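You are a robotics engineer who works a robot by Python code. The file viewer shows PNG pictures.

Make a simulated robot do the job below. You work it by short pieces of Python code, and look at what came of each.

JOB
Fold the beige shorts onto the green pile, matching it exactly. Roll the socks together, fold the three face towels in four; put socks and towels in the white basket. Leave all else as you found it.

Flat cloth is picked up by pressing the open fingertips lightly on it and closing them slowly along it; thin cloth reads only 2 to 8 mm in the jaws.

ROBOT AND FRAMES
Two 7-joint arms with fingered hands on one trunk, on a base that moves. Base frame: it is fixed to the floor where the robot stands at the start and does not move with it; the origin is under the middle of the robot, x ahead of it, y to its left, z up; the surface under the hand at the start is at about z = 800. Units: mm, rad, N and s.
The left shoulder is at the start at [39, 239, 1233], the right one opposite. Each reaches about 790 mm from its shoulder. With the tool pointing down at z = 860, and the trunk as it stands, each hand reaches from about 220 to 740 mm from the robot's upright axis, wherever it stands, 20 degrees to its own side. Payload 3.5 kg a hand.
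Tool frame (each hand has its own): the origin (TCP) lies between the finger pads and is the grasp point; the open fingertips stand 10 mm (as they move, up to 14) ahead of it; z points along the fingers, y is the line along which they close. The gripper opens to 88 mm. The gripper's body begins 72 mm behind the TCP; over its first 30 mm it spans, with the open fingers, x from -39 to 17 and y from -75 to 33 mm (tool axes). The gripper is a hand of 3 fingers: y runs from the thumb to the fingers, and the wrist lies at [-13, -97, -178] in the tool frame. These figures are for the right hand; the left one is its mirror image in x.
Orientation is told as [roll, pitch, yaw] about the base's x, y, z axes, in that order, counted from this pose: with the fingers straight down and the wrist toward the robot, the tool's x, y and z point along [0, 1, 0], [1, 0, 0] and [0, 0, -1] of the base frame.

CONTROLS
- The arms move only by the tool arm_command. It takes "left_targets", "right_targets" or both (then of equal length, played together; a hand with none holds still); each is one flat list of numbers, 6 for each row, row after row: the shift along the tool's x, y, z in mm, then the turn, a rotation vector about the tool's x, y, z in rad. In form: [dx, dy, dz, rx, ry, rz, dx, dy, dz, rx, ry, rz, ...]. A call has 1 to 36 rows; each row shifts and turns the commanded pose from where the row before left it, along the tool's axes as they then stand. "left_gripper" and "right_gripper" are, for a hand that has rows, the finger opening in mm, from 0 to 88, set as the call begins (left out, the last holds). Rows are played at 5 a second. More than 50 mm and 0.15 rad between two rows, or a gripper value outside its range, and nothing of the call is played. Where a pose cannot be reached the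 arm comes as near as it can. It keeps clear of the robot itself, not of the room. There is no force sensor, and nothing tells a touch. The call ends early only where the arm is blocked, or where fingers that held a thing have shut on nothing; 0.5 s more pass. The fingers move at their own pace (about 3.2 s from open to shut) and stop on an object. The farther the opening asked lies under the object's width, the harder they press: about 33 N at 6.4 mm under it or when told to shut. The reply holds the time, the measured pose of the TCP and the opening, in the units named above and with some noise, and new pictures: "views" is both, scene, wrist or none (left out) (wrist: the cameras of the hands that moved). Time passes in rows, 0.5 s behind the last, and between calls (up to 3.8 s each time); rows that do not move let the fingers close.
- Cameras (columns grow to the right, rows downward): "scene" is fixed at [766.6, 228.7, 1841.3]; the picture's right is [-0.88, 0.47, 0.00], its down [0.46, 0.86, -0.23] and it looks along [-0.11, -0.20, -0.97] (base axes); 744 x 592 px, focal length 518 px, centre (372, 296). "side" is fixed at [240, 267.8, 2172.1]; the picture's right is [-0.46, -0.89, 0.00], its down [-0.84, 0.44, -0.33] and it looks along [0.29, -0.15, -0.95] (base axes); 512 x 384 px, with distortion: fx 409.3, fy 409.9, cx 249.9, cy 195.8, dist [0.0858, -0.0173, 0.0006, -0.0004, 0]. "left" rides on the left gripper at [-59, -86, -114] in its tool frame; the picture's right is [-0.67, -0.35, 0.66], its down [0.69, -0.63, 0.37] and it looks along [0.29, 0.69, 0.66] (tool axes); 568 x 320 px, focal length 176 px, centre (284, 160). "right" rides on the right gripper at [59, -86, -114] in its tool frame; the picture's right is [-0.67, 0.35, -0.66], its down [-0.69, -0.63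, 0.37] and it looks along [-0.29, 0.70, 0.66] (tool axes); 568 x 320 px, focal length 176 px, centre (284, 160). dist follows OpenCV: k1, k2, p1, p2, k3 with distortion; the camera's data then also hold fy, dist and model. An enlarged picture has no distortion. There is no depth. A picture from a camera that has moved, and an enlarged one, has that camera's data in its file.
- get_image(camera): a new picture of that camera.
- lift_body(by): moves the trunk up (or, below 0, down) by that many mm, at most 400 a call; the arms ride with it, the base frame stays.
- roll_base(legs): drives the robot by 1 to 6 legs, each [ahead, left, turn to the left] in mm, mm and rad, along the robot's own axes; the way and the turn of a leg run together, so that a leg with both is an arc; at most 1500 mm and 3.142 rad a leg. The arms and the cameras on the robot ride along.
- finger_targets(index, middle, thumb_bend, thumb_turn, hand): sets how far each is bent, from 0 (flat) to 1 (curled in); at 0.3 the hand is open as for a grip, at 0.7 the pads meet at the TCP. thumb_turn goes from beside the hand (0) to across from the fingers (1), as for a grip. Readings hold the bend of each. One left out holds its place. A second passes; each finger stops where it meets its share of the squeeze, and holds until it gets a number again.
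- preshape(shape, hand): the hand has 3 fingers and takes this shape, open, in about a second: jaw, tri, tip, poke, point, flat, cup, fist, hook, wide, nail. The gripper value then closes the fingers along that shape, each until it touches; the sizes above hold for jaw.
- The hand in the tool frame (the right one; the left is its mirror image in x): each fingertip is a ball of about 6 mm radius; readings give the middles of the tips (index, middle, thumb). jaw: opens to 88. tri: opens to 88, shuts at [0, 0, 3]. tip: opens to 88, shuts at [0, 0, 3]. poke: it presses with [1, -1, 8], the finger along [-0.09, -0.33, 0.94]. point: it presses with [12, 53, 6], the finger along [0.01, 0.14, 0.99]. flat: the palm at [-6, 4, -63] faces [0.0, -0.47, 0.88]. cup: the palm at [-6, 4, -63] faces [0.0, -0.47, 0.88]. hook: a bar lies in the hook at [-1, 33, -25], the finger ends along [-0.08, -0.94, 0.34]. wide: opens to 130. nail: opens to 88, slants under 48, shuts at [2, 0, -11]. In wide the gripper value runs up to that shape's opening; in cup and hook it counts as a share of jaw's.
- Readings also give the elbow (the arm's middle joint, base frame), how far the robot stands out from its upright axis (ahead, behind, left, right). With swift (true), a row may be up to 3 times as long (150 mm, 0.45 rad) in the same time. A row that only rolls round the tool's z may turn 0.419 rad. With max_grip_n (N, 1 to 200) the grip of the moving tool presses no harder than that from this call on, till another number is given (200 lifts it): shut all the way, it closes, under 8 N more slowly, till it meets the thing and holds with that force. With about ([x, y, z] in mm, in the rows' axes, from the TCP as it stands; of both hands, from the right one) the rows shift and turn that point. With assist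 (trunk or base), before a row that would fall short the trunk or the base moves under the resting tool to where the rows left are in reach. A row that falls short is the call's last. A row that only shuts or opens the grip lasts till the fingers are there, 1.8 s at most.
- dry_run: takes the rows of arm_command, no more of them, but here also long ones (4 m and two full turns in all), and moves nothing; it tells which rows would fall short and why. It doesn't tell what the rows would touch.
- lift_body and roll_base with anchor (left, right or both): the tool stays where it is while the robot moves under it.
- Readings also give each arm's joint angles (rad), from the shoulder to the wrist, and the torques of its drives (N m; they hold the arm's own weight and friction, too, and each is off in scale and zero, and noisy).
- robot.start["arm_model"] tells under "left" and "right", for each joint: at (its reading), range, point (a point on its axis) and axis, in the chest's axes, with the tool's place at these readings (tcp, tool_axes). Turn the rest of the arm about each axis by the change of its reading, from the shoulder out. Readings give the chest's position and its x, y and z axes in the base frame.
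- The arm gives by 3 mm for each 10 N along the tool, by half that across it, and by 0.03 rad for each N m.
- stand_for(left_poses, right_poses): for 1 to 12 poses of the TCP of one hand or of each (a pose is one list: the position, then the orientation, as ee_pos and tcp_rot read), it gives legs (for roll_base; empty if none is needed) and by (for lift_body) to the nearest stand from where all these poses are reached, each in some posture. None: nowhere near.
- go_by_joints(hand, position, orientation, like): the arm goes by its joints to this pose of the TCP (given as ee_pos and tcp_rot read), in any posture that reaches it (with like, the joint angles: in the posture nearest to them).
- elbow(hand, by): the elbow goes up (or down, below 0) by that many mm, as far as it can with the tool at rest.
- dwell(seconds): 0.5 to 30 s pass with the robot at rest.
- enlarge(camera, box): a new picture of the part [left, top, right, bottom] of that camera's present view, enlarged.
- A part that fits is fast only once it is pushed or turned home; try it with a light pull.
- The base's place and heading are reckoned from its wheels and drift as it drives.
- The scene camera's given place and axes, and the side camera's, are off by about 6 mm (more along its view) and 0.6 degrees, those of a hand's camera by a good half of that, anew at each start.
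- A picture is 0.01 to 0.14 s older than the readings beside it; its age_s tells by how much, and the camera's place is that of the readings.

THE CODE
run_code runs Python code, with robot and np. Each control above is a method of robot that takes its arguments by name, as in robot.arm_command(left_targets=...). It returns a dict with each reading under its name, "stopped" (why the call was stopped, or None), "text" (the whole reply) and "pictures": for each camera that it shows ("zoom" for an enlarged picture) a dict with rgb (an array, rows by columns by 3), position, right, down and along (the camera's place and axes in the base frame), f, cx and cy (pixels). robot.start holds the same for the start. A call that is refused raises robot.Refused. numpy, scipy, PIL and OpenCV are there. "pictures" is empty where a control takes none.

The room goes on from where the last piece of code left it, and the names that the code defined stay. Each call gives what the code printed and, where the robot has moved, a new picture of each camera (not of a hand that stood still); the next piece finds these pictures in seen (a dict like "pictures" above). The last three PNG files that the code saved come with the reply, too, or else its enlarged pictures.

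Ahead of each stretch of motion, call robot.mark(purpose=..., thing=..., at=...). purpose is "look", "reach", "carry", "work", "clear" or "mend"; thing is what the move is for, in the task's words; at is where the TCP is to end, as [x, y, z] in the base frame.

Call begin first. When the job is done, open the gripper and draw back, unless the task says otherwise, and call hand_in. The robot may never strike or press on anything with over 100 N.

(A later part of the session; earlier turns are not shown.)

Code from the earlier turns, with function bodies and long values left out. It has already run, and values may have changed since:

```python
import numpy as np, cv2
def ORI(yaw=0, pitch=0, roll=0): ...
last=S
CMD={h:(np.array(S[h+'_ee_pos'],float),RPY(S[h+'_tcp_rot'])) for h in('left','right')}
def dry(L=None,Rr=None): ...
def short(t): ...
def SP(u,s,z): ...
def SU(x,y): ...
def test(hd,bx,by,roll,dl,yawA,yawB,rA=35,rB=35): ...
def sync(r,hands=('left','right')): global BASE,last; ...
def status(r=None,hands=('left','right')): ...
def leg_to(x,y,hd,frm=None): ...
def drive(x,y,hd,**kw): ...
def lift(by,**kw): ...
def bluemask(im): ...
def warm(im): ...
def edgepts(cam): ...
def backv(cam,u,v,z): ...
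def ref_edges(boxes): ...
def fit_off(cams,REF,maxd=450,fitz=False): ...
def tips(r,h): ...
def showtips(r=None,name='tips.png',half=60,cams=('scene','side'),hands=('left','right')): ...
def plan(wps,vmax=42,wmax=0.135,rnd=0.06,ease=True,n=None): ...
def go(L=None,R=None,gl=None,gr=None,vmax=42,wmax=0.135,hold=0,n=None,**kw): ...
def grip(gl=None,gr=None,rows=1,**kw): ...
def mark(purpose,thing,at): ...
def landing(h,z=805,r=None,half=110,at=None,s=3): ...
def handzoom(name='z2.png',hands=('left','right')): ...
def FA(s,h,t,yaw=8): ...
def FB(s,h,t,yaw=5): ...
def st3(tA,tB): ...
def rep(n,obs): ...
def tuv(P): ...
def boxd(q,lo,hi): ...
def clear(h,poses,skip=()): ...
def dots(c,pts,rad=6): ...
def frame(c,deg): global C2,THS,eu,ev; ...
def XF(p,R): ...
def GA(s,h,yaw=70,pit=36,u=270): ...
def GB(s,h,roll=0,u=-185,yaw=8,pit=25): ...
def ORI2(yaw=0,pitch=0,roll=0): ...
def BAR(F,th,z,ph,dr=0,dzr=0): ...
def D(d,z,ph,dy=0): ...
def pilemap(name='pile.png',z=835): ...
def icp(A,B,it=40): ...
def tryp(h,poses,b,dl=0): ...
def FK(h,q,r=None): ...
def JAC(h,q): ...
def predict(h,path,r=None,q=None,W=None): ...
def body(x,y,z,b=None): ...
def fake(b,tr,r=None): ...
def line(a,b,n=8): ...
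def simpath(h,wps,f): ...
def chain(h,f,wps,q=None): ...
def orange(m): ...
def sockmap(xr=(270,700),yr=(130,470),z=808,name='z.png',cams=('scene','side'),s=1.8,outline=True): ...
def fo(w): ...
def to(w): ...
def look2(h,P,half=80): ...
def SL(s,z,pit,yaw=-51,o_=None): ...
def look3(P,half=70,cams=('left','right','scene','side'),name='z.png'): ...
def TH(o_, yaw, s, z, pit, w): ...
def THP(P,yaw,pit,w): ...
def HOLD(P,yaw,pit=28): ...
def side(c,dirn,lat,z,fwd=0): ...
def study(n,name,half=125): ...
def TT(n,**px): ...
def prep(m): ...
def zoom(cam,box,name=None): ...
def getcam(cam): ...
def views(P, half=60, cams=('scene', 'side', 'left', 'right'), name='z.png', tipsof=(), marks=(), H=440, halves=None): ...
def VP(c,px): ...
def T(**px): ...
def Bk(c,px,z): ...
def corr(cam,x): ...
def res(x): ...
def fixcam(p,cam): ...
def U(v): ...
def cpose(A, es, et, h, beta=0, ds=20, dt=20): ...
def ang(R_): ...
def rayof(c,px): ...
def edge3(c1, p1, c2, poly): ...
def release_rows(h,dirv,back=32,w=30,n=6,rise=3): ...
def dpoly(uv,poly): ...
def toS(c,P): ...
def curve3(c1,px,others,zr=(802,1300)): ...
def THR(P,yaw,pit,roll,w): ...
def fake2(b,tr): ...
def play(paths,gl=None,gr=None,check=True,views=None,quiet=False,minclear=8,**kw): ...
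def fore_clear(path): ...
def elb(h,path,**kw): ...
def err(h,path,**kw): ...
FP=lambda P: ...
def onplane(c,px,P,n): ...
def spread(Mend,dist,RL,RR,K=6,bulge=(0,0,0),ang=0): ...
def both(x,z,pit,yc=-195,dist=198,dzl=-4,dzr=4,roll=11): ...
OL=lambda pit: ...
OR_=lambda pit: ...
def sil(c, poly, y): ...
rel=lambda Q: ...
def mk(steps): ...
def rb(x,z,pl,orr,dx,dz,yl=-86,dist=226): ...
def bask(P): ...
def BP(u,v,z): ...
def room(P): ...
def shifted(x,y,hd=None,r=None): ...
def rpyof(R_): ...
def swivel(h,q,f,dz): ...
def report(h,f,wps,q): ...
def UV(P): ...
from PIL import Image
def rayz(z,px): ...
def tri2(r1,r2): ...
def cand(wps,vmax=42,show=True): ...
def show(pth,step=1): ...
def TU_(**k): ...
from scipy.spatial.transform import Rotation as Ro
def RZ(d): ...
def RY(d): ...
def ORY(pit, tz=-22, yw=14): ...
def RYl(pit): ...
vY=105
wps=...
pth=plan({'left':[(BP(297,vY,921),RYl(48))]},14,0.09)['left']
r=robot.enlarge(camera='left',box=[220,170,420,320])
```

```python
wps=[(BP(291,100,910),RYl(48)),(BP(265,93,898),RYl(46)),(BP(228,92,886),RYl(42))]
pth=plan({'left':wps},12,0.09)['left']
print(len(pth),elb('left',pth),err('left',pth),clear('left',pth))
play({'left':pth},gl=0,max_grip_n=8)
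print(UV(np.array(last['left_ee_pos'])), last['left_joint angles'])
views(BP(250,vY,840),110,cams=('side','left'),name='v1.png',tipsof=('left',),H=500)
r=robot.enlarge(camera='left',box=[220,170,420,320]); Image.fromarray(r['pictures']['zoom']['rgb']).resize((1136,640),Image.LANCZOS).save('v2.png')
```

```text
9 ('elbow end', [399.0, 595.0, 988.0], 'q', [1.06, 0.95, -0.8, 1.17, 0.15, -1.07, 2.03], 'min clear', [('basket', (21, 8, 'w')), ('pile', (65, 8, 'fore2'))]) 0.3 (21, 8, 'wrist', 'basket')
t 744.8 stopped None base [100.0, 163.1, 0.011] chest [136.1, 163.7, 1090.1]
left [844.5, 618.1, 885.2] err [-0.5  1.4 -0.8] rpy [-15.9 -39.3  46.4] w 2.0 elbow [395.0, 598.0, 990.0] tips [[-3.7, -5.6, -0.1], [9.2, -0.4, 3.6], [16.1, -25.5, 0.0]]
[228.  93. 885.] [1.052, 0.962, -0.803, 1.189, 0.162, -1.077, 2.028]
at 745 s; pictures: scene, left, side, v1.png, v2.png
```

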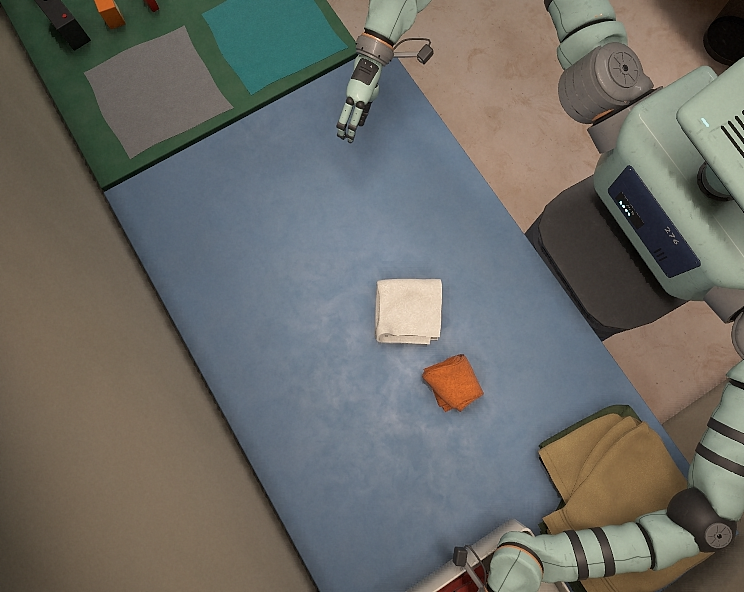

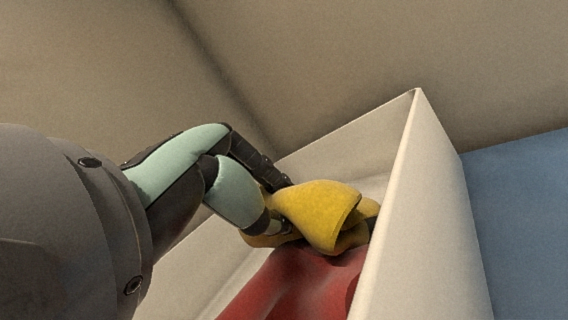

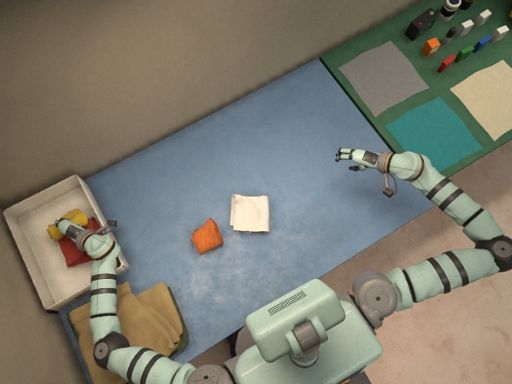

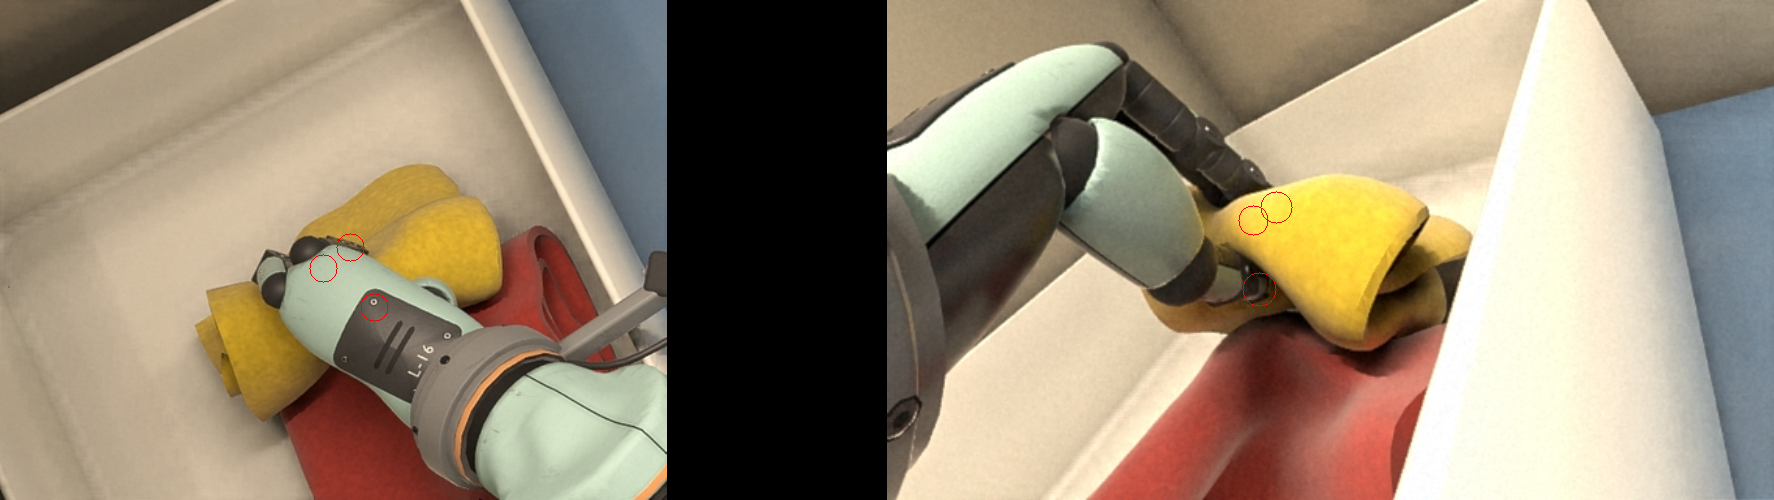

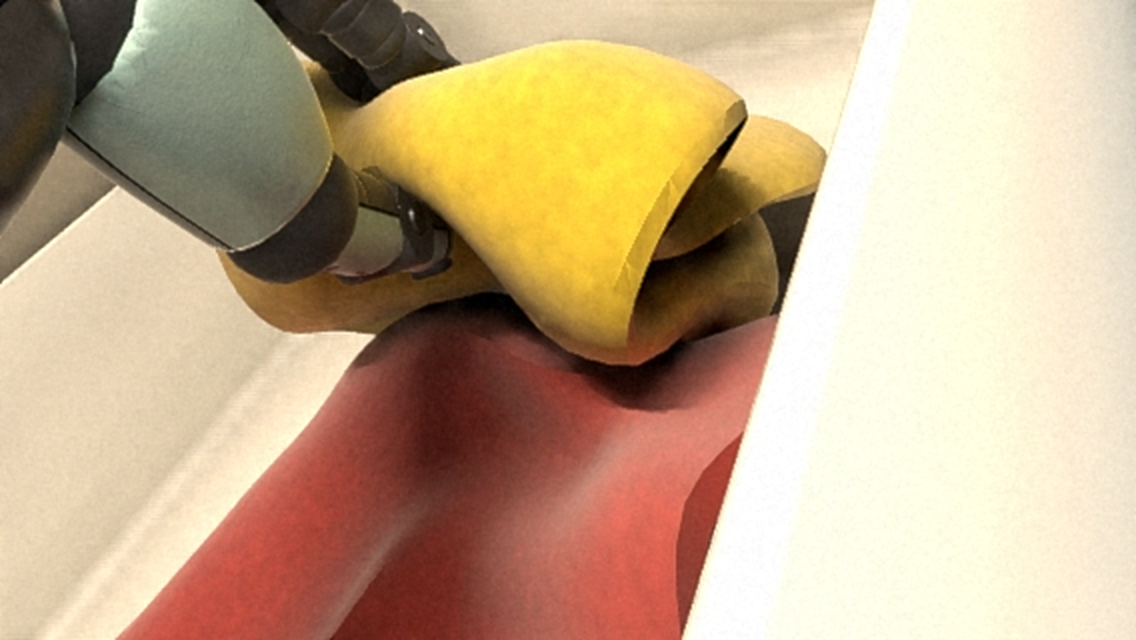

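```python
views(BP(225,165,840),45,cams=('side','left'),name='v2.png',H=500)
views(BP(235,55,840),45,cams=('side','left'),name='v3.png',H=500)
```

```text
at 745 s; pictures: v2.png, v3.png
```

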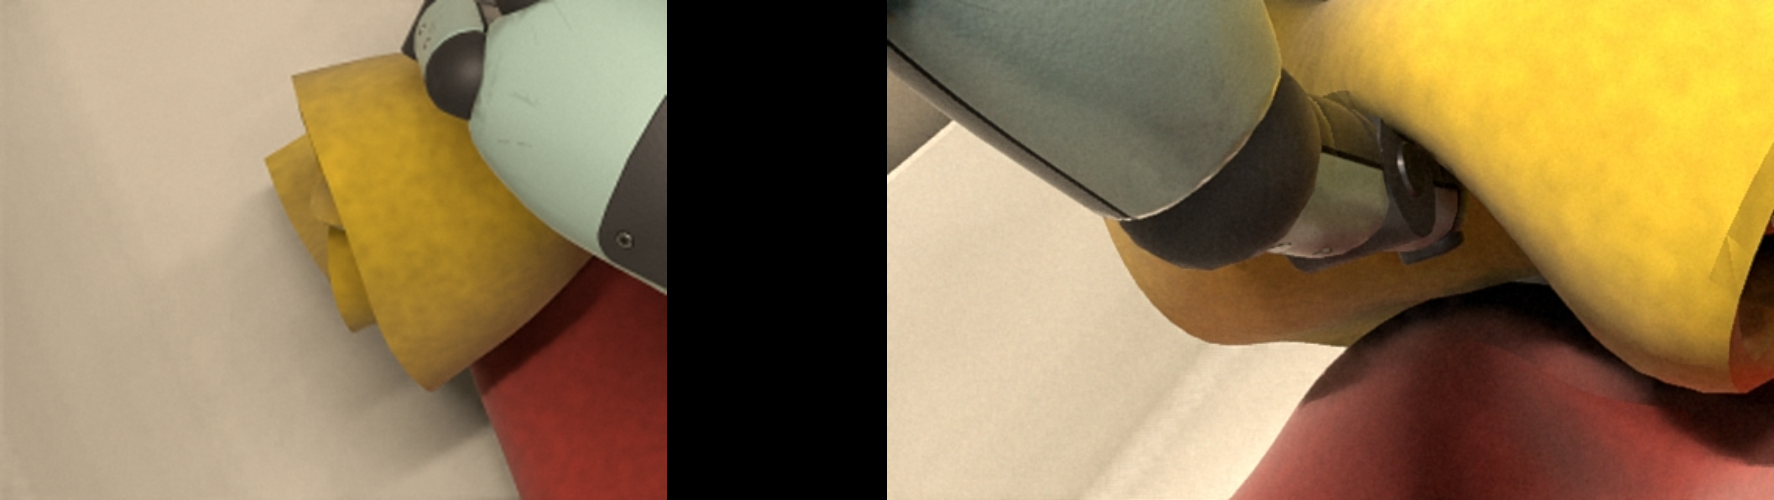

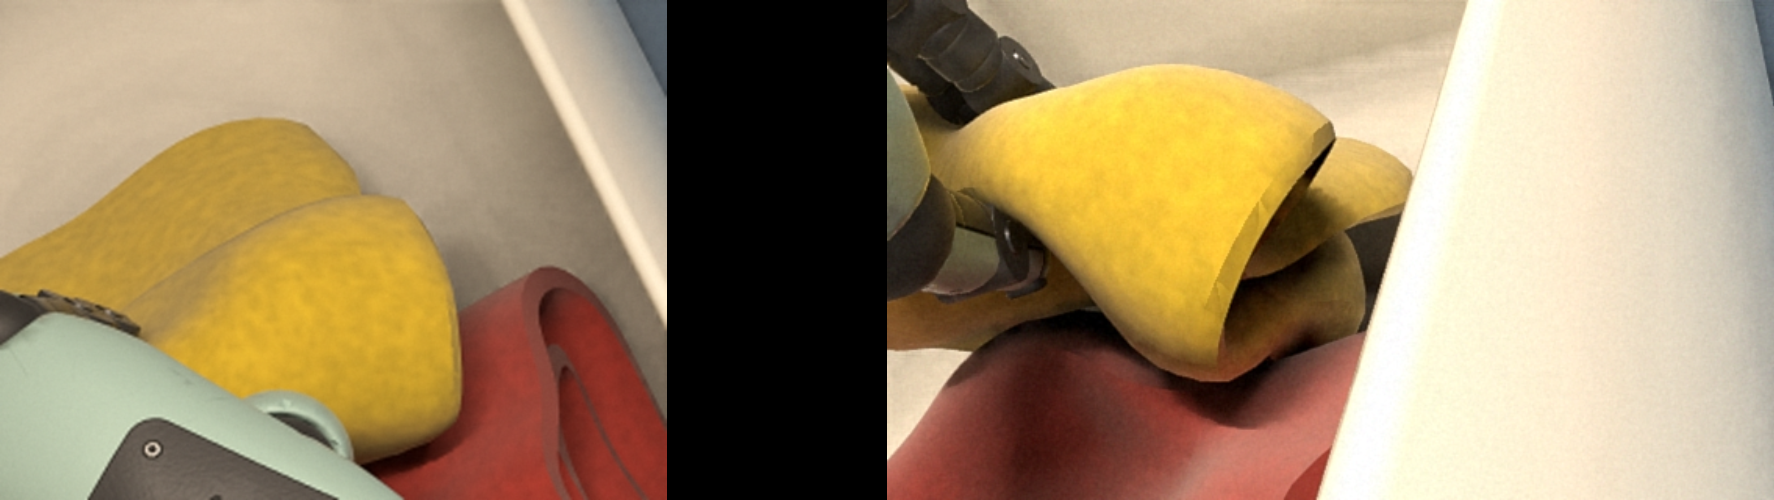

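```python
print('L3 floor',UV(Bk('side',(540,270),835)))
wps=[(BP(240,96,868),RYl(38)),(BP(266,102,853),RYl(33))]
pth=plan({'left':wps},9,0.06)['left']
print(len(pth),elb('left',pth),err('left',pth),clear('left',pth))
play({'left':pth},gl=0,max_grip_n=8)
print(UV(np.array(last['left_ee_pos'])), last['left_joint angles'])
views(BP(270,vY,830),100,cams=('side','left'),name='v1.png',tipsof=('left',),H=500)
views(BP(275,165,825),50,cams=('side','left'),name='v2.png',H=500)
```

```text
L3 floor [216.  26. 835.]
8 ('elbow end', [444.0, 541.0, 1003.0], 'q', [1.25, 0.78, -0.92, 0.69, 0.26, -0.82, 1.77], 'min clear', [('basket', (15, 3, 'w')), ('pile', (65, 0, 'fore2'))]) 0.1 (13, 7, 'cam', 'basket')
t 746.8 stopped None base [100.0, 163.1, 0.011] chest [136.0, 163.4, 1090.1]
left [881.3, 629.9, 852.7] err [-1.   0.9 -0.3] rpy [ -8.7 -33.1  42. ] w 2.7 elbow [439.0, 547.0, 1001.0] tips [[-3.7, -5.6, -0.1], [9.2, -0.4, 3.6], [14.9, -25.3, 1.3]]
[265. 103. 853.] [1.227, 0.799, -0.894, 0.737, 0.251, -0.836, 1.77]
at 747 s; pictures: scene, left, side, v1.png, v2.png
```

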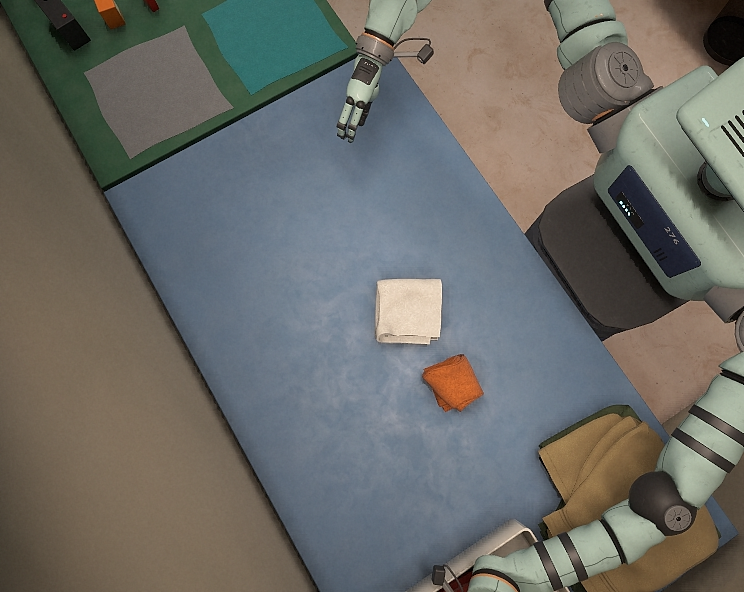

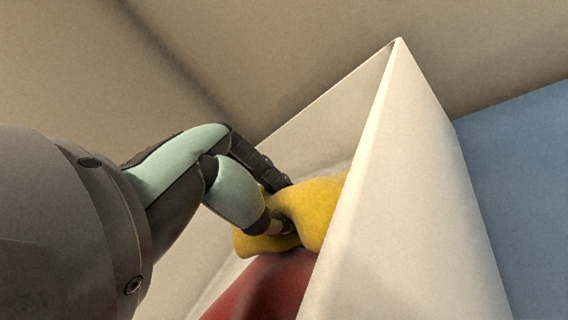

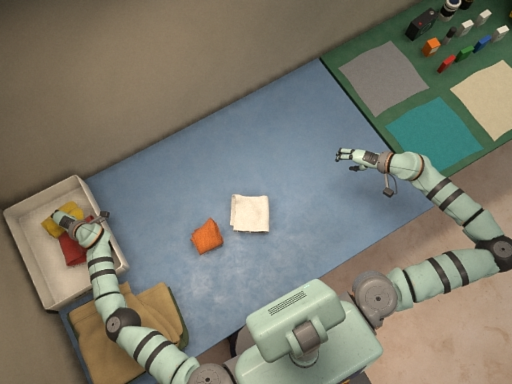

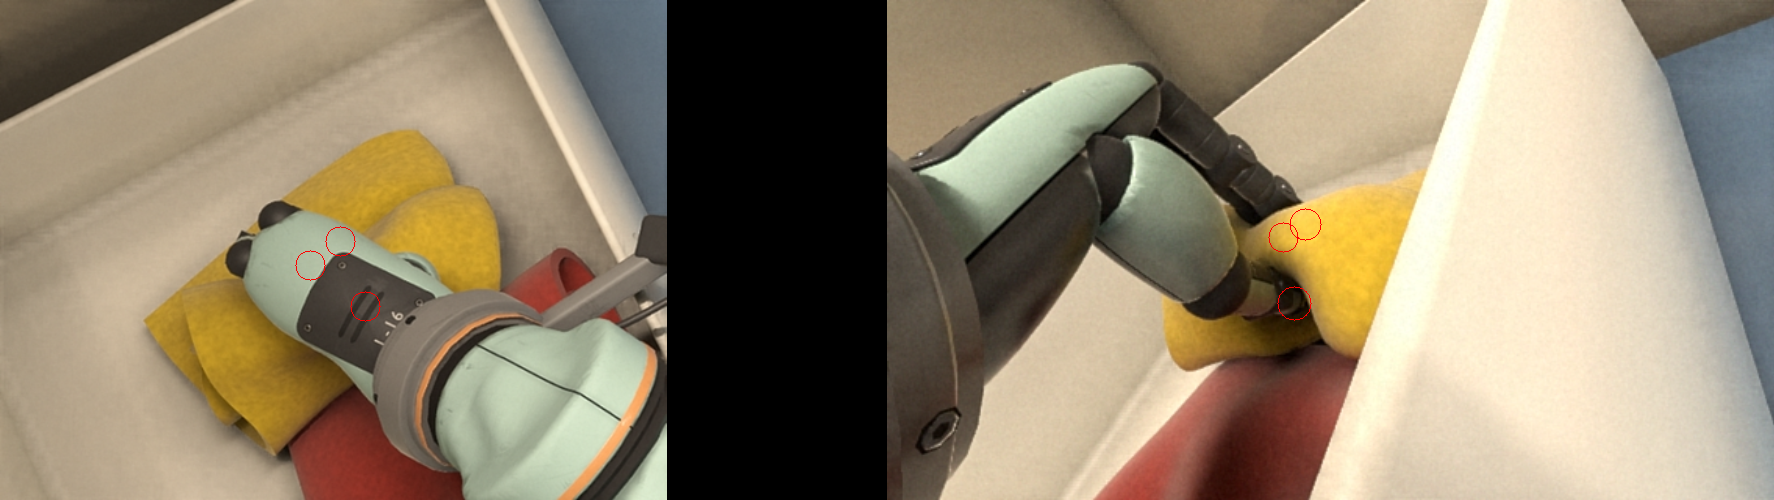

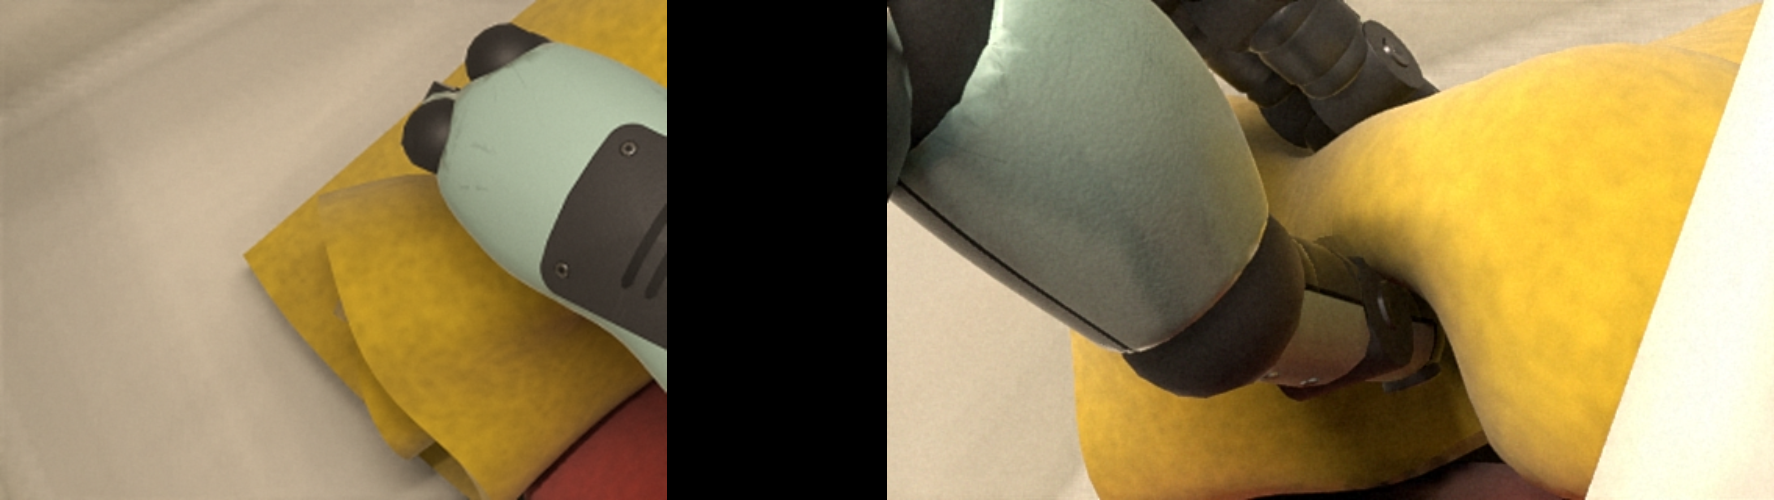

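```python
print('L3',UV(Bk('side',(245,256),810)),'L1',UV(Bk('side',(320,198),825)))
p0,R0=CMD['left']
Bz=RZ(3.5)
print('tool y,z in basket',np.round(Bz.T@R0[:,1],2),np.round(Bz.T@R0[:,2],2), np.round(UV(tips(last,'left')[2])))
rel=[(p0+R0[:,1]*1.5*i+np.array([0,0,0.7*i]),R0) for i in range(1,8)]
p1=rel[-1][0]
d=Bz@np.array([-0.72,-0.22,0.66])
rel+=[(p1+d*s,R0) for s in (7,16,27,40,55)]
p2=rel[-1][0]
rel+=line((p2,R0),(p2+np.array([-15,-5,60]),RYl(25)))[::2]
print(len(rel),elb('left',rel),err('left',rel),clear('left',rel))
mark('clear','yellow face towel',rel[-1][0])
play({'left':rel},gl=44,max_grip_n=8)
print(UV(np.array(last['left_ee_pos'])), last['left_joint angles'])
views(BP(260,vY,825),110,cams=('side','left'),name='v1.png',tipsof=('left',),H=500)
```

```text
L3 [293. 185. 810.] L1 [289. 163. 825.]
tool y,z in basket [0.66 0.52 0.54] [ 0.51  0.22 -0.83] [259.  92. 826.]
16 ('elbow end', [415.0, 597.0, 1040.0], 'q', [1.24, 1.02, -0.77, 1.19, 0.69, -1.29, 1.6], 'min clear', [('basket', (18, 0, 'w')), ('pile', (76, 0, 'fore1'))]) 0.3 (14, 0, 'cam', 'basket')
t 751.2 stopped None base [100.0, 163.1, 0.011] chest [136.2, 163.7, 1089.8]
left [836.7, 617.9, 951.5] err [-0.2  1.8 -0.9] rpy [ -3.8 -26.9  39.6] w 44.5 elbow [412.0, 601.0, 1042.0] tips [[-5.0, 27.8, 3.6], [9.5, 27.9, 3.8], [-0.3, -29.4, 1.5]]
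[220.  94. 951.] [1.237, 1.035, -0.775, 1.199, 0.703, -1.297, 1.6]
at 751 s; pictures: scene, left, side, v1.png
```

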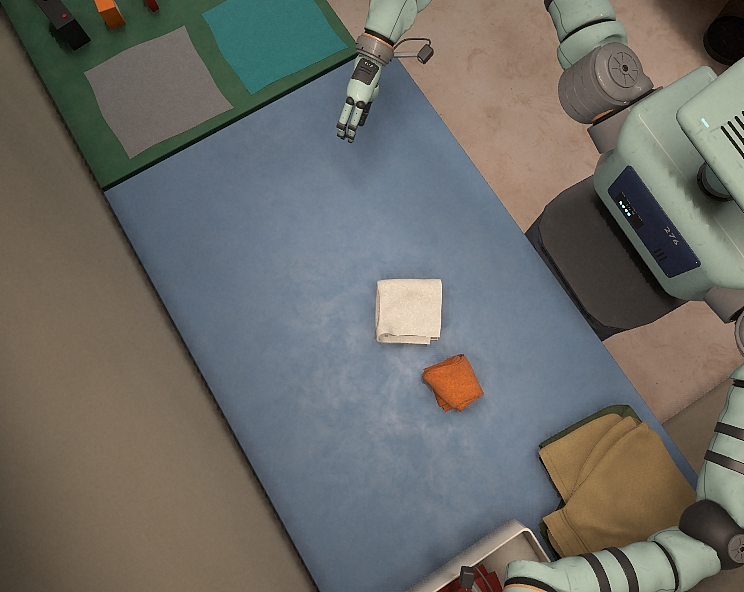

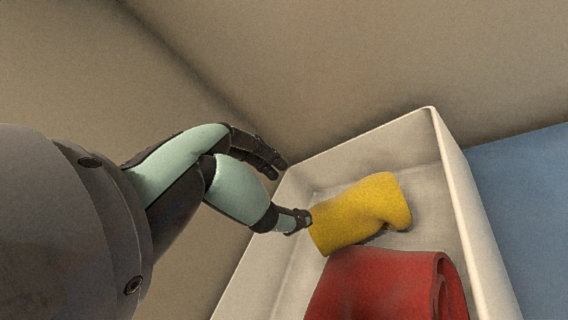

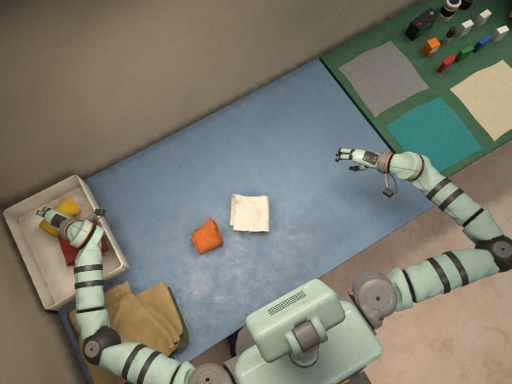

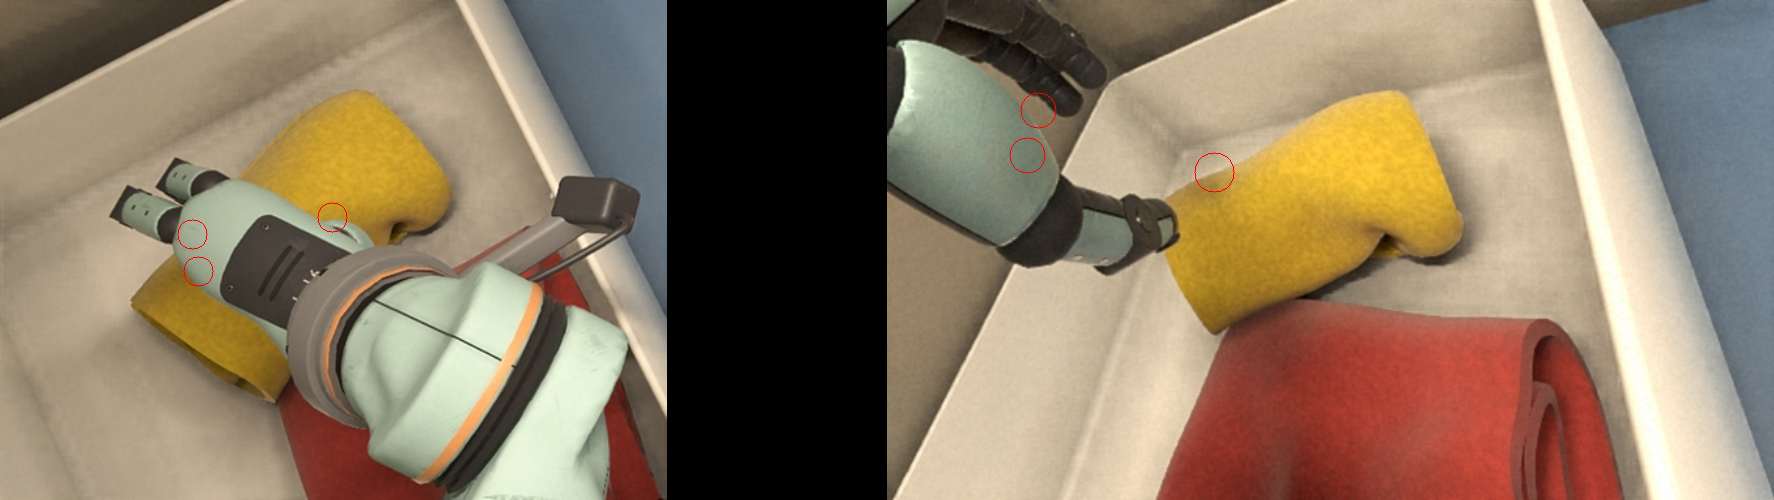

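```python
views(BP(275,60,825),45,cams=('side','left'),name='v1.png',H=500)
views(BP(260,160,825),45,cams=('side','left'),name='v2.png',H=500)
views(BP(270,105,825),80,cams=('side','left'),name='v3.png',H=500)
```

```text
at 751 s; pictures: v1.png, v2.png, v3.png
```

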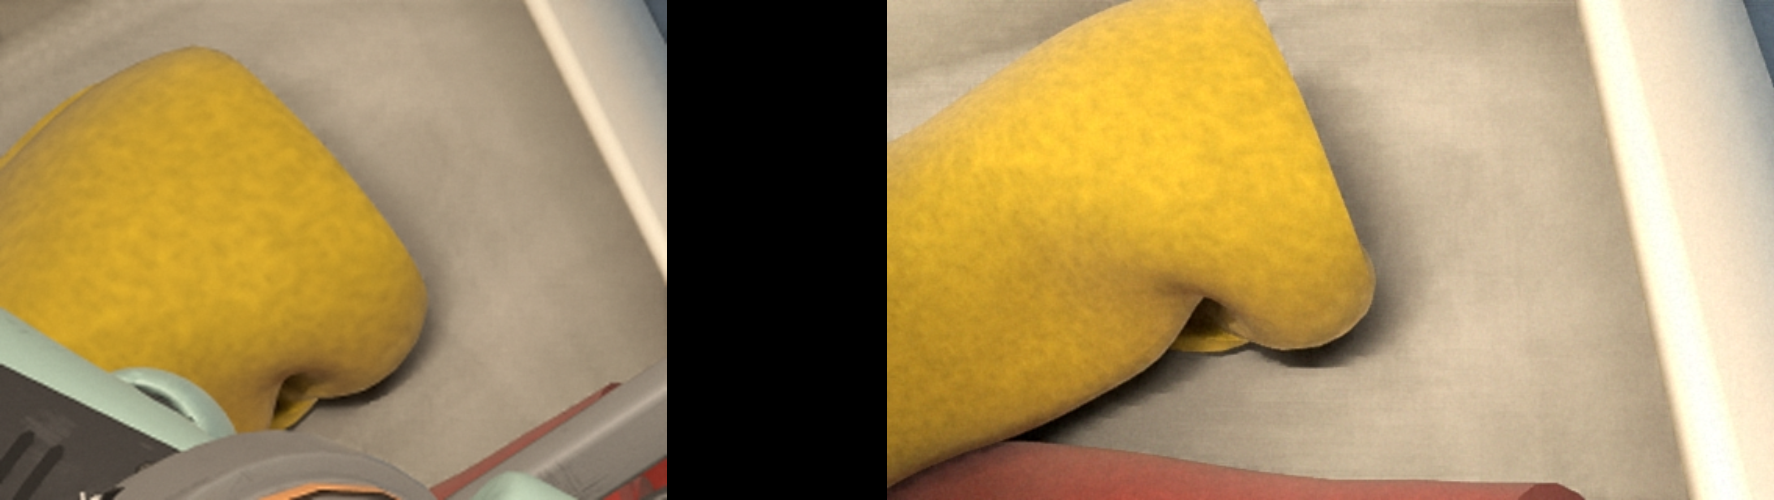

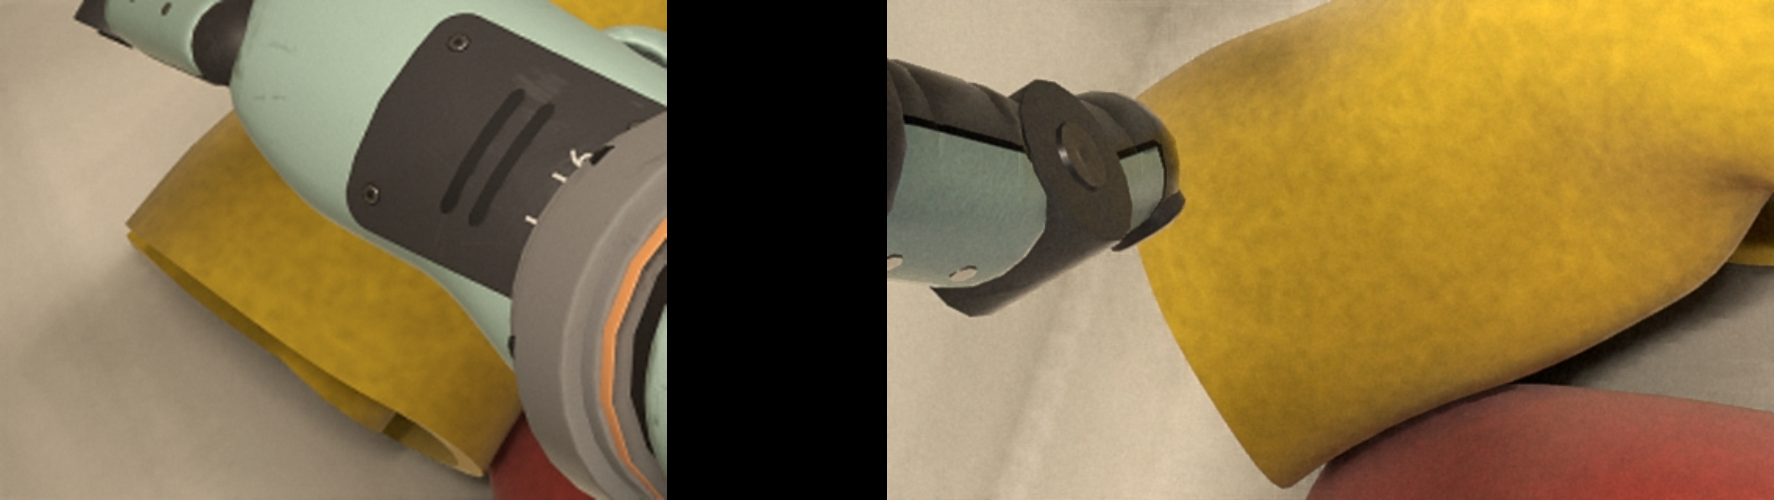

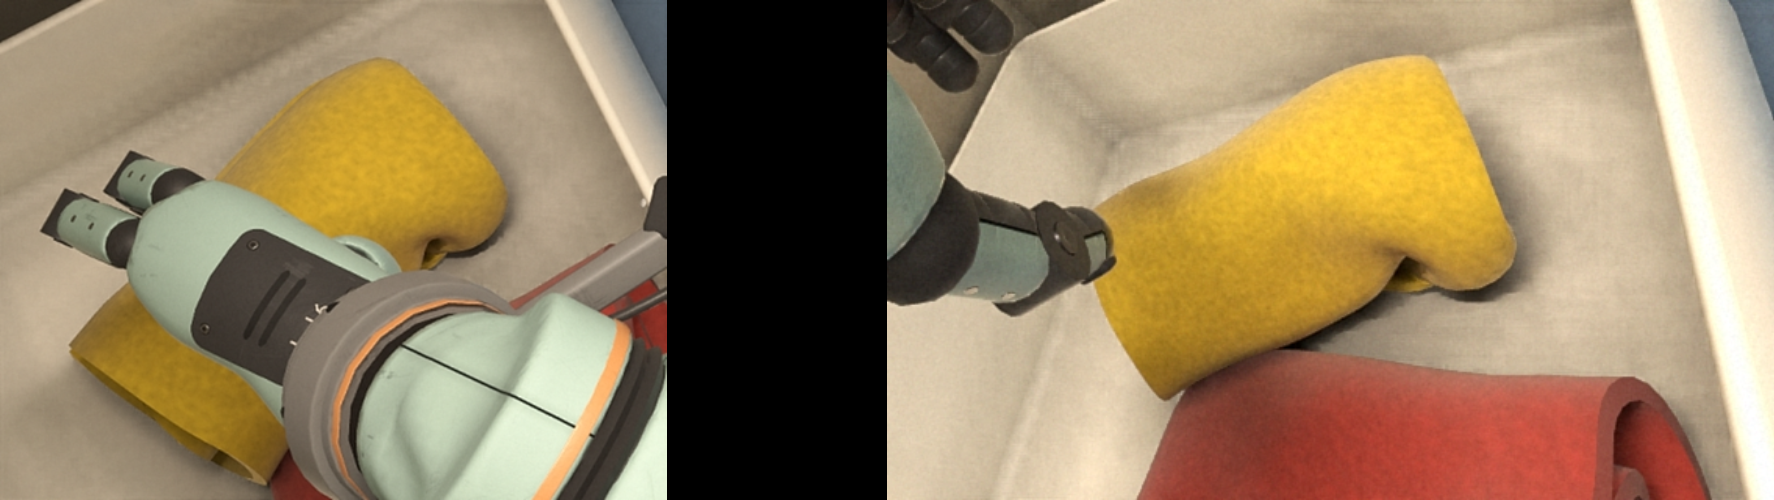

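```python
print('far right',TU_(side=(392,60),left=(1428,57)))
print('near right',TU_(side=(505,205),left=(1515,245)))
print('crease',TU_(side=(436,241),left=(1405,258)))
print('near left',TU_(side=(268,484),left=(1165,399)))
print('far left',TU_(side=(74,340),left=(1100,205)))
print('mid far',TU_(side=(240,158),left=(1250,130)))
for z_ in (806,820,835,850):
    print(z_,[np.round(UV(Bk('side',px,z_))[:2]).tolist() for px in [(72,345),(135,280),(225,175),(300,92),(385,58),(505,205),(470,250),(270,484),(205,458)]])
print('red ridge L',TU_(side=(275,487),left=(1185,395)),'R',TU_(side=(610,245),left=(1635,378)))
```

```text
far right ([296.0, 53.0, 872.0], [0.6, 0.6])
near right ([245.0, 43.0, 857.0], [4.1, 4.1])
crease ([248.0, 69.0, 850.0], [2.9, 2.9])
near left ([213.0, 151.0, 831.0], [4.1, 4.1])
far left ([268.0, 174.0, 864.0], [2.0, 2.0])
mid far ([290.0, 109.0, 869.0], [2.3, 2.3])
806 [[294.0, 194.0], [304.0, 168.0], [322.0, 130.0], [336.0, 98.0], [333.0, 70.0], [266.0, 56.0], [258.0, 72.0], [219.0, 157.0], [238.0, 171.0]]
820 [[287.0, 189.0], [297.0, 164.0], [315.0, 126.0], [329.0, 95.0], [325.0, 67.0], [259.0, 53.0], [251.0, 69.0], [213.0, 153.0], [231.0, 167.0]]
835 [[280.0, 185.0], [289.0, 160.0], [307.0, 122.0], [321.0, 91.0], [317.0, 64.0], [252.0, 50.0], [244.0, 66.0], [206.0, 149.0], [224.0, 163.0]]
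850 [[272.0, 180.0], [282.0, 155.0], [299.0, 118.0], [313.0, 88.0], [309.0, 60.0], [245.0, 47.0], [237.0, 62.0], [200.0, 145.0], [217.0, 159.0]]
red ridge L ([218.0, 153.0, 819.0], [5.7, 5.7]) R ([214.0, 22.0, 862.0], [3.5, 3.5])
at 751 s; pictures: none, as the robot has not moved
```

```python
Rp=ORI(8,-2,0)
wps=[(BP(135,94,885),Rp),(BP(135,94,827),Rp),(BP(72,94,827),Rp),(BP(80,94,900),Rp)]
pth=[];prev=CMD['left']
for w in wps: pth+=line(prev,w); prev=w
print(elb('left',pth),err('left',pth),clear('left',pth))
show(pth,4)
# rake reach
def FT(P,yaw,pit,tip=(2,41,2.5)):
    R=ORI(yaw,pit,0); return (P-R@np.array(tip),R)
for pit in (26,30,34,38):
  for yaw in (14,20):
    ps=FT(BP(308,112,850),yaw,pit)
    W=ps[0]+ps[1]@np.array([13,-97,-178])
    pp=line(CMD['left'],ps)
    print(pit,yaw,'wrist',np.round(UV(W)),round(np.linalg.norm(W-np.array([193,404,1103]))),err('left',pp),np.round(predict('left',pp)[-1][0],2), clear('left',pp))
```

```text
('elbow end', [320.0, 662.0, 1007.0], 'q', [0.78, 1.23, -0.64, 1.87, 0.65, -1.75, 2.18], 'min clear', [('basket', (-5, 15, 'w')), ('wallL', (19, 31, 'elbow'))]) 0.2 (-20, 22, 'thumbbase', 'basket')
0 [209, 92, 944] q [1.2, 1.04, -0.77, 1.26, 0.67, -1.33, 1.67] elb [407, 605, 1035] wr [60, 11, 1055] [102, 38, 1032] []
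4 [167, 93, 910] q [1.04, 1.09, -0.75, 1.48, 0.6, -1.48, 1.92] elb [378, 626, 1013] wr [19, 1, 1015] [60, 32, 993] []
8 [135, 94, 878] q [0.92, 1.1, -0.74, 1.6, 0.54, -1.58, 2.09] elb [357, 635, 994] wr [-11, -6, 977] [28, 26, 957] []
12 [135, 94, 849] q [0.89, 1.07, -0.77, 1.55, 0.47, -1.54, 2.12] elb [357, 630, 983] wr [-11, -6, 948] [28, 26, 928] []
16 [127, 94, 827] q [0.86, 1.06, -0.78, 1.55, 0.43, -1.52, 2.16] elb [351, 630, 974] wr [-19, -6, 926] [21, 26, 906] []
20 [96, 94, 827] q [0.77, 1.12, -0.75, 1.7, 0.45, -1.6, 2.22] elb [329, 645, 975] wr [-50, -6, 926] [-11, 26, 906] []
24 [73, 94, 836] q [0.71, 1.17, -0.72, 1.81, 0.49, -1.67, 2.25] elb [314, 656, 981] wr [-73, -6, 935] [-34, 26, 915] []
28 [77, 94, 873] q [0.75, 1.21, -0.67, 1.85, 0.58, -1.72, 2.21] elb [317, 660, 996] wr [-69, -6, 972] [-30, 26, 952] []
31 [80, 94, 900] q [0.78, 1.23, -0.64, 1.87, 0.65, -1.75, 2.18] elb [320, 662, 1007] wr [-66, -6, 999] [-27, 26, 979] []
26 14 wrist [135. -35. 836.] 632 271.6 [ 1.47  0.12 -1.41  0.03 -0.36 -0.63  2.96] (-44, 7, 'ring', 'basket')
26 20 wrist [152. -53. 836.] 646 224.2 [ 1.45  0.14 -1.34  0.05 -0.2  -0.78  2.8 ] (-45, 6, 'ring', 'basket')
30 14 wrist [137. -35. 823.] 639 773.6 [ 1.93 -0.06  1.02  0.03 -0.32  0.71 -0.18] (-44, 7, 'ring', 'basket')
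30 20 wrist [153. -52. 823.] 653 221.2 [ 1.43  0.22 -1.23  0.12 -0.33 -0.91  2.91] (-45, 6, 'ring', 'basket')
34 14 wrist [139. -35. 809.] 647 741.0 [ 1.63 -0.4  -0.72  0.03 -1.59 -0.18  3.  ] (-46, 7, 'wrist', 'table')
34 20 wrist [155. -52. 809.] 661 188.0 [ 1.38  0.29 -1.54  0.25  0.   -1.03  2.96] (-46, 7, 'wrist', 'table')
38 14 wrist [142. -34. 796.] 656 185.4 [ 1.21  0.54 -1.84  0.42  0.4  -1.23  2.96] (-59, 7, 'wrist', 'table')
38 20 wrist [158. -51. 796.] 670 378.4 [ 1.3   0.47 -1.35  0.44 -0.09 -1.28  3.  ] (-59, 7, 'wrist', 'table')
at 751 s; pictures: none, as the robot has not moved
```

```python
import types,dis
R0=np.array([[0,1,0],[1,0,0],[0,0,-1.]])
G=globals()
def gl_names(co):
    s=set(i.argval for i in dis.get_instructions(co) if i.opname=='LOAD_GLOBAL')
    for c in co.co_consts:
        if isinstance(c,types.CodeType): s|=gl_names(c)
    return s
seen_=set();todo=['play','go','grip','ORI','views','elb','err','clear','predict','dry','plan','line','tips','T','Bk','UV','BP','sync','mark','THP','THR','release_rows','drive','rayof','curve3','edge3','pilemap']
data={}
while todo:
    n=todo.pop()
    if n in seen_ or n not in G: continue
    seen_.add(n)
    if isinstance(G[n],types.FunctionType):
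        for m in gl_names(G[n].__code__):
            if m in G and not isinstance(G[m],(types.FunctionType,types.ModuleType)): data.setdefault(m,[]).append(n)
            todo.append(m)
print(data)
print(sorted(n for n in seen_ if isinstance(G[n],types.FunctionType)))
print(np.round(ORI(0,0,0),2)); print(np.round(CMD['left'][1],3)); print(np.round(Ro.from_euler('xyz',last['left_tcp_rot']).as_matrix()@R0,3)); print(np.round(UV(tips(last,'left')[2])))
```

```text
{'PILE': ['pilemap'], 'robot': ['mosaic', '_zoom0', 'drive', 'mark', 'dry', 'getcam', '_play0'], 'XR': ['fixcam'], 'SOFF': ['fixcam'], 'SCOFF': ['fixcam'], 'OFF': ['fixcam', 'tuv'], 'Rot': ['corr', 'RPY', 'Rz', 'Ry', 'Rx', 'line', 'plan', 'rows_from', 'predict', 'JAC', 'FK'], 'VW': ['VP', 'toS', 'views'], 'CMD': ['sync', 'status', 'release_rows', 'plan', 'dry', 'grip', '_play0'], 'R0': ['RPY', 'ORI'], 'BASE': ['leg_to'], 'last': ['status', 'release_rows', 'predict', 'err', 'views'], 'BM': ['BP', 'UV', 'bask'], 'BO': ['BP', 'UV', 'bask'], 'Slerp': ['line', 'plan'], 'AM': ['predict', 'JAC', 'FK'], 'SPH': ['clear'], 'TV': ['tuv'], 'T0': ['tuv'], 'TU': ['tuv'], 'OBST': ['elb'], 'seen': ['zoom_at'], 'S': ['zoom_at']}
['BP', 'Bk', 'FK', 'JAC', 'ORI', 'RPY', 'Rx', 'Ry', 'Rz', 'T', 'THP', 'THR', 'UV', 'VP', '_play0', '_room0', '_zoom0', 'addgrid', 'back', 'bask', 'boxd', 'clear', 'corr', 'curve3', 'dpoly', 'drive', 'dry', 'edge3', 'elb', 'err', 'fixcam', 'gaussian_filter1d', 'getcam', 'go', 'grip', 'leg_to', 'line', 'mark', 'mosaic', 'pilemap', 'plan', 'play', 'predict', 'proj', 'ray', 'rayof', 'release_rows', 'room', 'rows_from', 'sheet', 'status', 'sync', 'tips', 'to', 'toS', 'topdown', 'tri', 'tuv', 'views', 'zoom', 'zoom_at']
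[[ 0.  1.  0.]
 [ 1.  0.  0.]
 [ 0.  0. -1.]]
[[-0.612  0.686  0.393]
 [ 0.789  0.565  0.241]
 [-0.057  0.457 -0.887]]
[[-0.613  0.687  0.39 ]
 [ 0.788  0.568  0.237]
 [-0.059  0.452 -0.89 ]]
[199.  78. 937.]
at 751 s; pictures: none, as the robot has not moved
```

```python
Rp=ORI(8,-2,0)
wps=[(BP(135,94,885),Rp),(BP(135,94,827),Rp),(BP(72,94,827),Rp),(BP(80,94,900),Rp)]
pth=[];prev=CMD['left']
for w in wps: pth+=line(prev,w); prev=w
print(elb('left',pth),err('left',pth),clear('left',pth))
show(pth,4)
for pit in (26,30,34,38):
  for yaw in (14,22):
    ps=FT(BP(308,112,850),yaw,pit)
    Wr=ps[0]+ps[1]@np.array([13,-97,-178])
    pp=line(CMD['left'],ps)
    print(pit,yaw,'wrist',np.round(UV(Wr)),round(np.linalg.norm(Wr-np.array([193,404,1103]))),err('left',pp),np.round(predict('left',pp)[-1][0],2), clear('left',pp))
```

```text
('elbow end', [325.0, 672.0, 1075.0], 'q', [1.01, 1.41, -0.72, 1.52, 1.57, -1.24, 0.88], 'min clear', [('wallL', (9, 27, 'elbow')), ('basket', (75, 19, 'w'))]) 0.3 (9, 23, 'thumb', 'basket')
0 [209, 92, 944] q [1.22, 1.07, -0.78, 1.23, 0.79, -1.26, 1.51] elb [406, 608, 1043] wr [63, 25, 1067] [105, 49, 1040] []
4 [167, 93, 910] q [1.16, 1.18, -0.77, 1.26, 1.21, -1.19, 1.06] elb [381, 633, 1053] wr [45, 70, 1071] [83, 81, 1033] []
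8 [135, 94, 878] q [1.13, 1.2, -0.76, 1.2, 1.52, -1.23, 0.72] elb [374, 638, 1050] wr [44, 99, 1059] [75, 102, 1014] []
12 [135, 94, 849] q [1.09, 1.17, -0.76, 1.18, 1.48, -1.16, 0.7] elb [374, 635, 1037] wr [44, 99, 1030] [75, 102, 985] []
16 [127, 94, 827] q [1.04, 1.17, -0.77, 1.21, 1.44, -1.11, 0.71] elb [367, 639, 1028] wr [36, 99, 1008] [67, 102, 963] []
20 [96, 94, 827] q [0.95, 1.27, -0.76, 1.39, 1.43, -1.1, 0.81] elb [339, 659, 1037] wr [4, 99, 1008] [36, 102, 963] []
24 [73, 94, 836] q [0.9, 1.36, -0.75, 1.52, 1.43, -1.09, 0.88] elb [320, 672, 1049] wr [-18, 99, 1017] [13, 102, 972] []
28 [77, 94, 873] q [0.96, 1.39, -0.73, 1.52, 1.51, -1.17, 0.88] elb [322, 672, 1065] wr [-14, 100, 1054] [17, 102, 1009] []
31 [80, 94, 900] q [1.01, 1.41, -0.72, 1.52, 1.57, -1.24, 0.88] elb [325, 672, 1075] wr [-11, 100, 1081] [20, 102, 1036] []
26 14 wrist [106.  86. 952.] 587 0.2 [ 1.33  0.78 -1.07  0.4   1.22 -0.3   0.42] (4, 7, 'cam', 'basket')
26 22 wrist [112.  58. 952.] 585 0.3 [ 1.32  0.75 -0.99  0.46  0.7  -0.46  1.  ] (-1, 7, 'cam', 'basket')
30 14 wrist [100.  85. 937.] 584 0.2 [ 1.31  0.81 -1.18  0.47  0.86 -0.21  0.85] (-4, 7, 'cam', 'basket')
30 22 wrist [106.  56. 937.] 582 0.2 [ 1.28  0.77 -0.99  0.52  0.45 -0.43  1.24] (-13, 7, 'cam', 'basket')
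34 14 wrist [ 94.  84. 922.] 583 0.1 [ 1.25  0.8  -1.04  0.5   0.35 -0.17  1.21] (-7, 7, 'cam', 'basket')
34 22 wrist [100.  54. 922.] 581 0.1 [ 1.24  0.76 -0.97  0.54  0.18 -0.41  1.47] (-22, 7, 'cam', 'basket')
38 14 wrist [ 90.  83. 907.] 584 0.2 [ 1.19  0.76 -0.82  0.48 -0.15 -0.14  1.49] (-13, 6, 'cam', 'basket')
38 22 wrist [ 96.  53. 907.] 582 0.3 [ 1.21  0.74 -0.93  0.53 -0.11 -0.39  1.71] (-22, 7, 'cam', 'basket')
at 751 s; pictures: none, as the robot has not moved
```

```python
def chain(wps,start=None):
    pth=[];prev=start or CMD['left']
    for w in wps: pth+=line(prev,w); prev=w
    return pth
for yaw in (8,22,35):
  for pit in (-12,-2):
    Rp=ORI(yaw,pit,0)
    pth=chain([(BP(142,92,885),Rp),(BP(142,92,827),Rp),(BP(82,92,827),Rp),(BP(100,92,890),Rp)])
    e=elb('left',pth); print(yaw,pit,e[1],e[-1],err('left',pth),clear('left',pth))
def FTR(P,yaw,pit,roll,tip=(2,41,2.5)):
    R=ORI(yaw,pit,roll); return (P-R@np.array(tip),R)
for pit in (26,31):
  for yaw in (10,18,26):
   for roll in (-10,-20):
    ps=FTR(BP(305,120,850),yaw,pit,roll)
    Wr=ps[0]+ps[1]@np.array([13,-97,-178]); Cm=ps[0]+ps[1]@np.array([-59,-86,-114])
    pp=line(CMD['left'],ps)
    print(pit,yaw,roll,'wrist',np.round(UV(Wr)),round(np.linalg.norm(Wr-np.array([193,404,1103]))),'cam',np.round(UV(Cm)),err('left',pp),np.round(predict('left',pp)[-1][0][[3,5]],2), clear('left',pp))
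```

```text
8 -12 [373.0, 640.0, 1058.0] [('wallL', (35, 23, 'elbow')), ('basket', (89, 23, 'w'))] 0.4 (28, 23, 'thumb', 'basket')
8 -2 [343.0, 661.0, 1064.0] [('wallL', (16, 23, 'elbow')), ('basket', (75, 20, 'w'))] 0.3 (19, 23, 'thumbbase', 'basket')
22 -12 [376.0, 638.0, 1054.0] [('wallL', (38, 23, 'elbow')), ('basket', (89, 23, 'w'))] 0.4 (29, 23, 'thumb', 'basket')
22 -2 [350.0, 656.0, 1057.0] [('wallL', (21, 23, 'elbow')), ('basket', (75, 20, 'w'))] 0.3 (19, 23, 'thumbbase', 'basket')
35 -12 [381.0, 632.0, 1049.0] [('wallL', (43, 23, 'elbow')), ('basket', (90, 23, 'w'))] 0.4 (33, 23, 'thumb', 'basket')
35 -2 [361.0, 648.0, 1048.0] [('wallL', (30, 23, 'elbow')), ('basket', (75, 21, 'w'))] 0.3 (21, 23, 'thumbbase', 'basket')
26 10 -10 wrist [100. 125. 948.] 594 cam [147.  50. 909.] 64.0 [ 0.04 -0.47] (32, 7, 'cam', 'basket')
26 10 -20 wrist [ 98. 142. 942.] 600 cam [145.  61. 917.] 23.8 [ 0.26 -0.46] (41, 7, 'thumb', 'table')
26 18 -10 wrist [101.  97. 948.] 586 cam [158.  29. 909.] 0.2 [ 0.41 -0.28] (16, 7, 'cam', 'basket')
26 18 -20 wrist [ 97. 113. 942.] 589 cam [155.  39. 917.] 0.2 [ 0.28 -0.28] (29, 7, 'cam', 'basket')
26 26 -10 wrist [106.  69. 948.] 583 cam [172.   9. 909.] 0.3 [ 0.49 -0.44] (9, 7, 'cam', 'basket')
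26 26 -20 wrist [100.  84. 942.] 583 cam [168.  19. 917.] 0.1 [ 0.49 -0.33] (19, 7, 'cam', 'basket')
31 10 -10 wrist [ 92. 121. 930.] 591 cam [143.  47. 895.] 1.3 [0.15 0.32] (22, 7, 'cam', 'basket')
31 10 -20 wrist [ 91. 135. 925.] 596 cam [142.  56. 903.] 123.4 [0.03 0.47] (33, 7, 'thumb', 'table')
31 18 -10 wrist [ 94.  92. 930.] 583 cam [155.  25. 895.] 0.1 [ 0.5  -0.19] (3, 7, 'cam', 'basket')
31 18 -20 wrist [ 91. 105. 925.] 586 cam [153.  34. 903.] 0.3 [0.44 0.  ] (15, 7, 'cam', 'basket')
31 26 -10 wrist [100.  63. 930.] 581 cam [170.   5. 895.] 0.1 [ 0.55 -0.42] (-5, 7, 'cam', 'basket')
31 26 -20 wrist [ 95.  75. 925.] 581 cam [166.  13. 903.] 0.2 [ 0.55 -0.32] (4, 7, 'cam', 'basket')
at 751 s; pictures: none, as the robot has not moved
```

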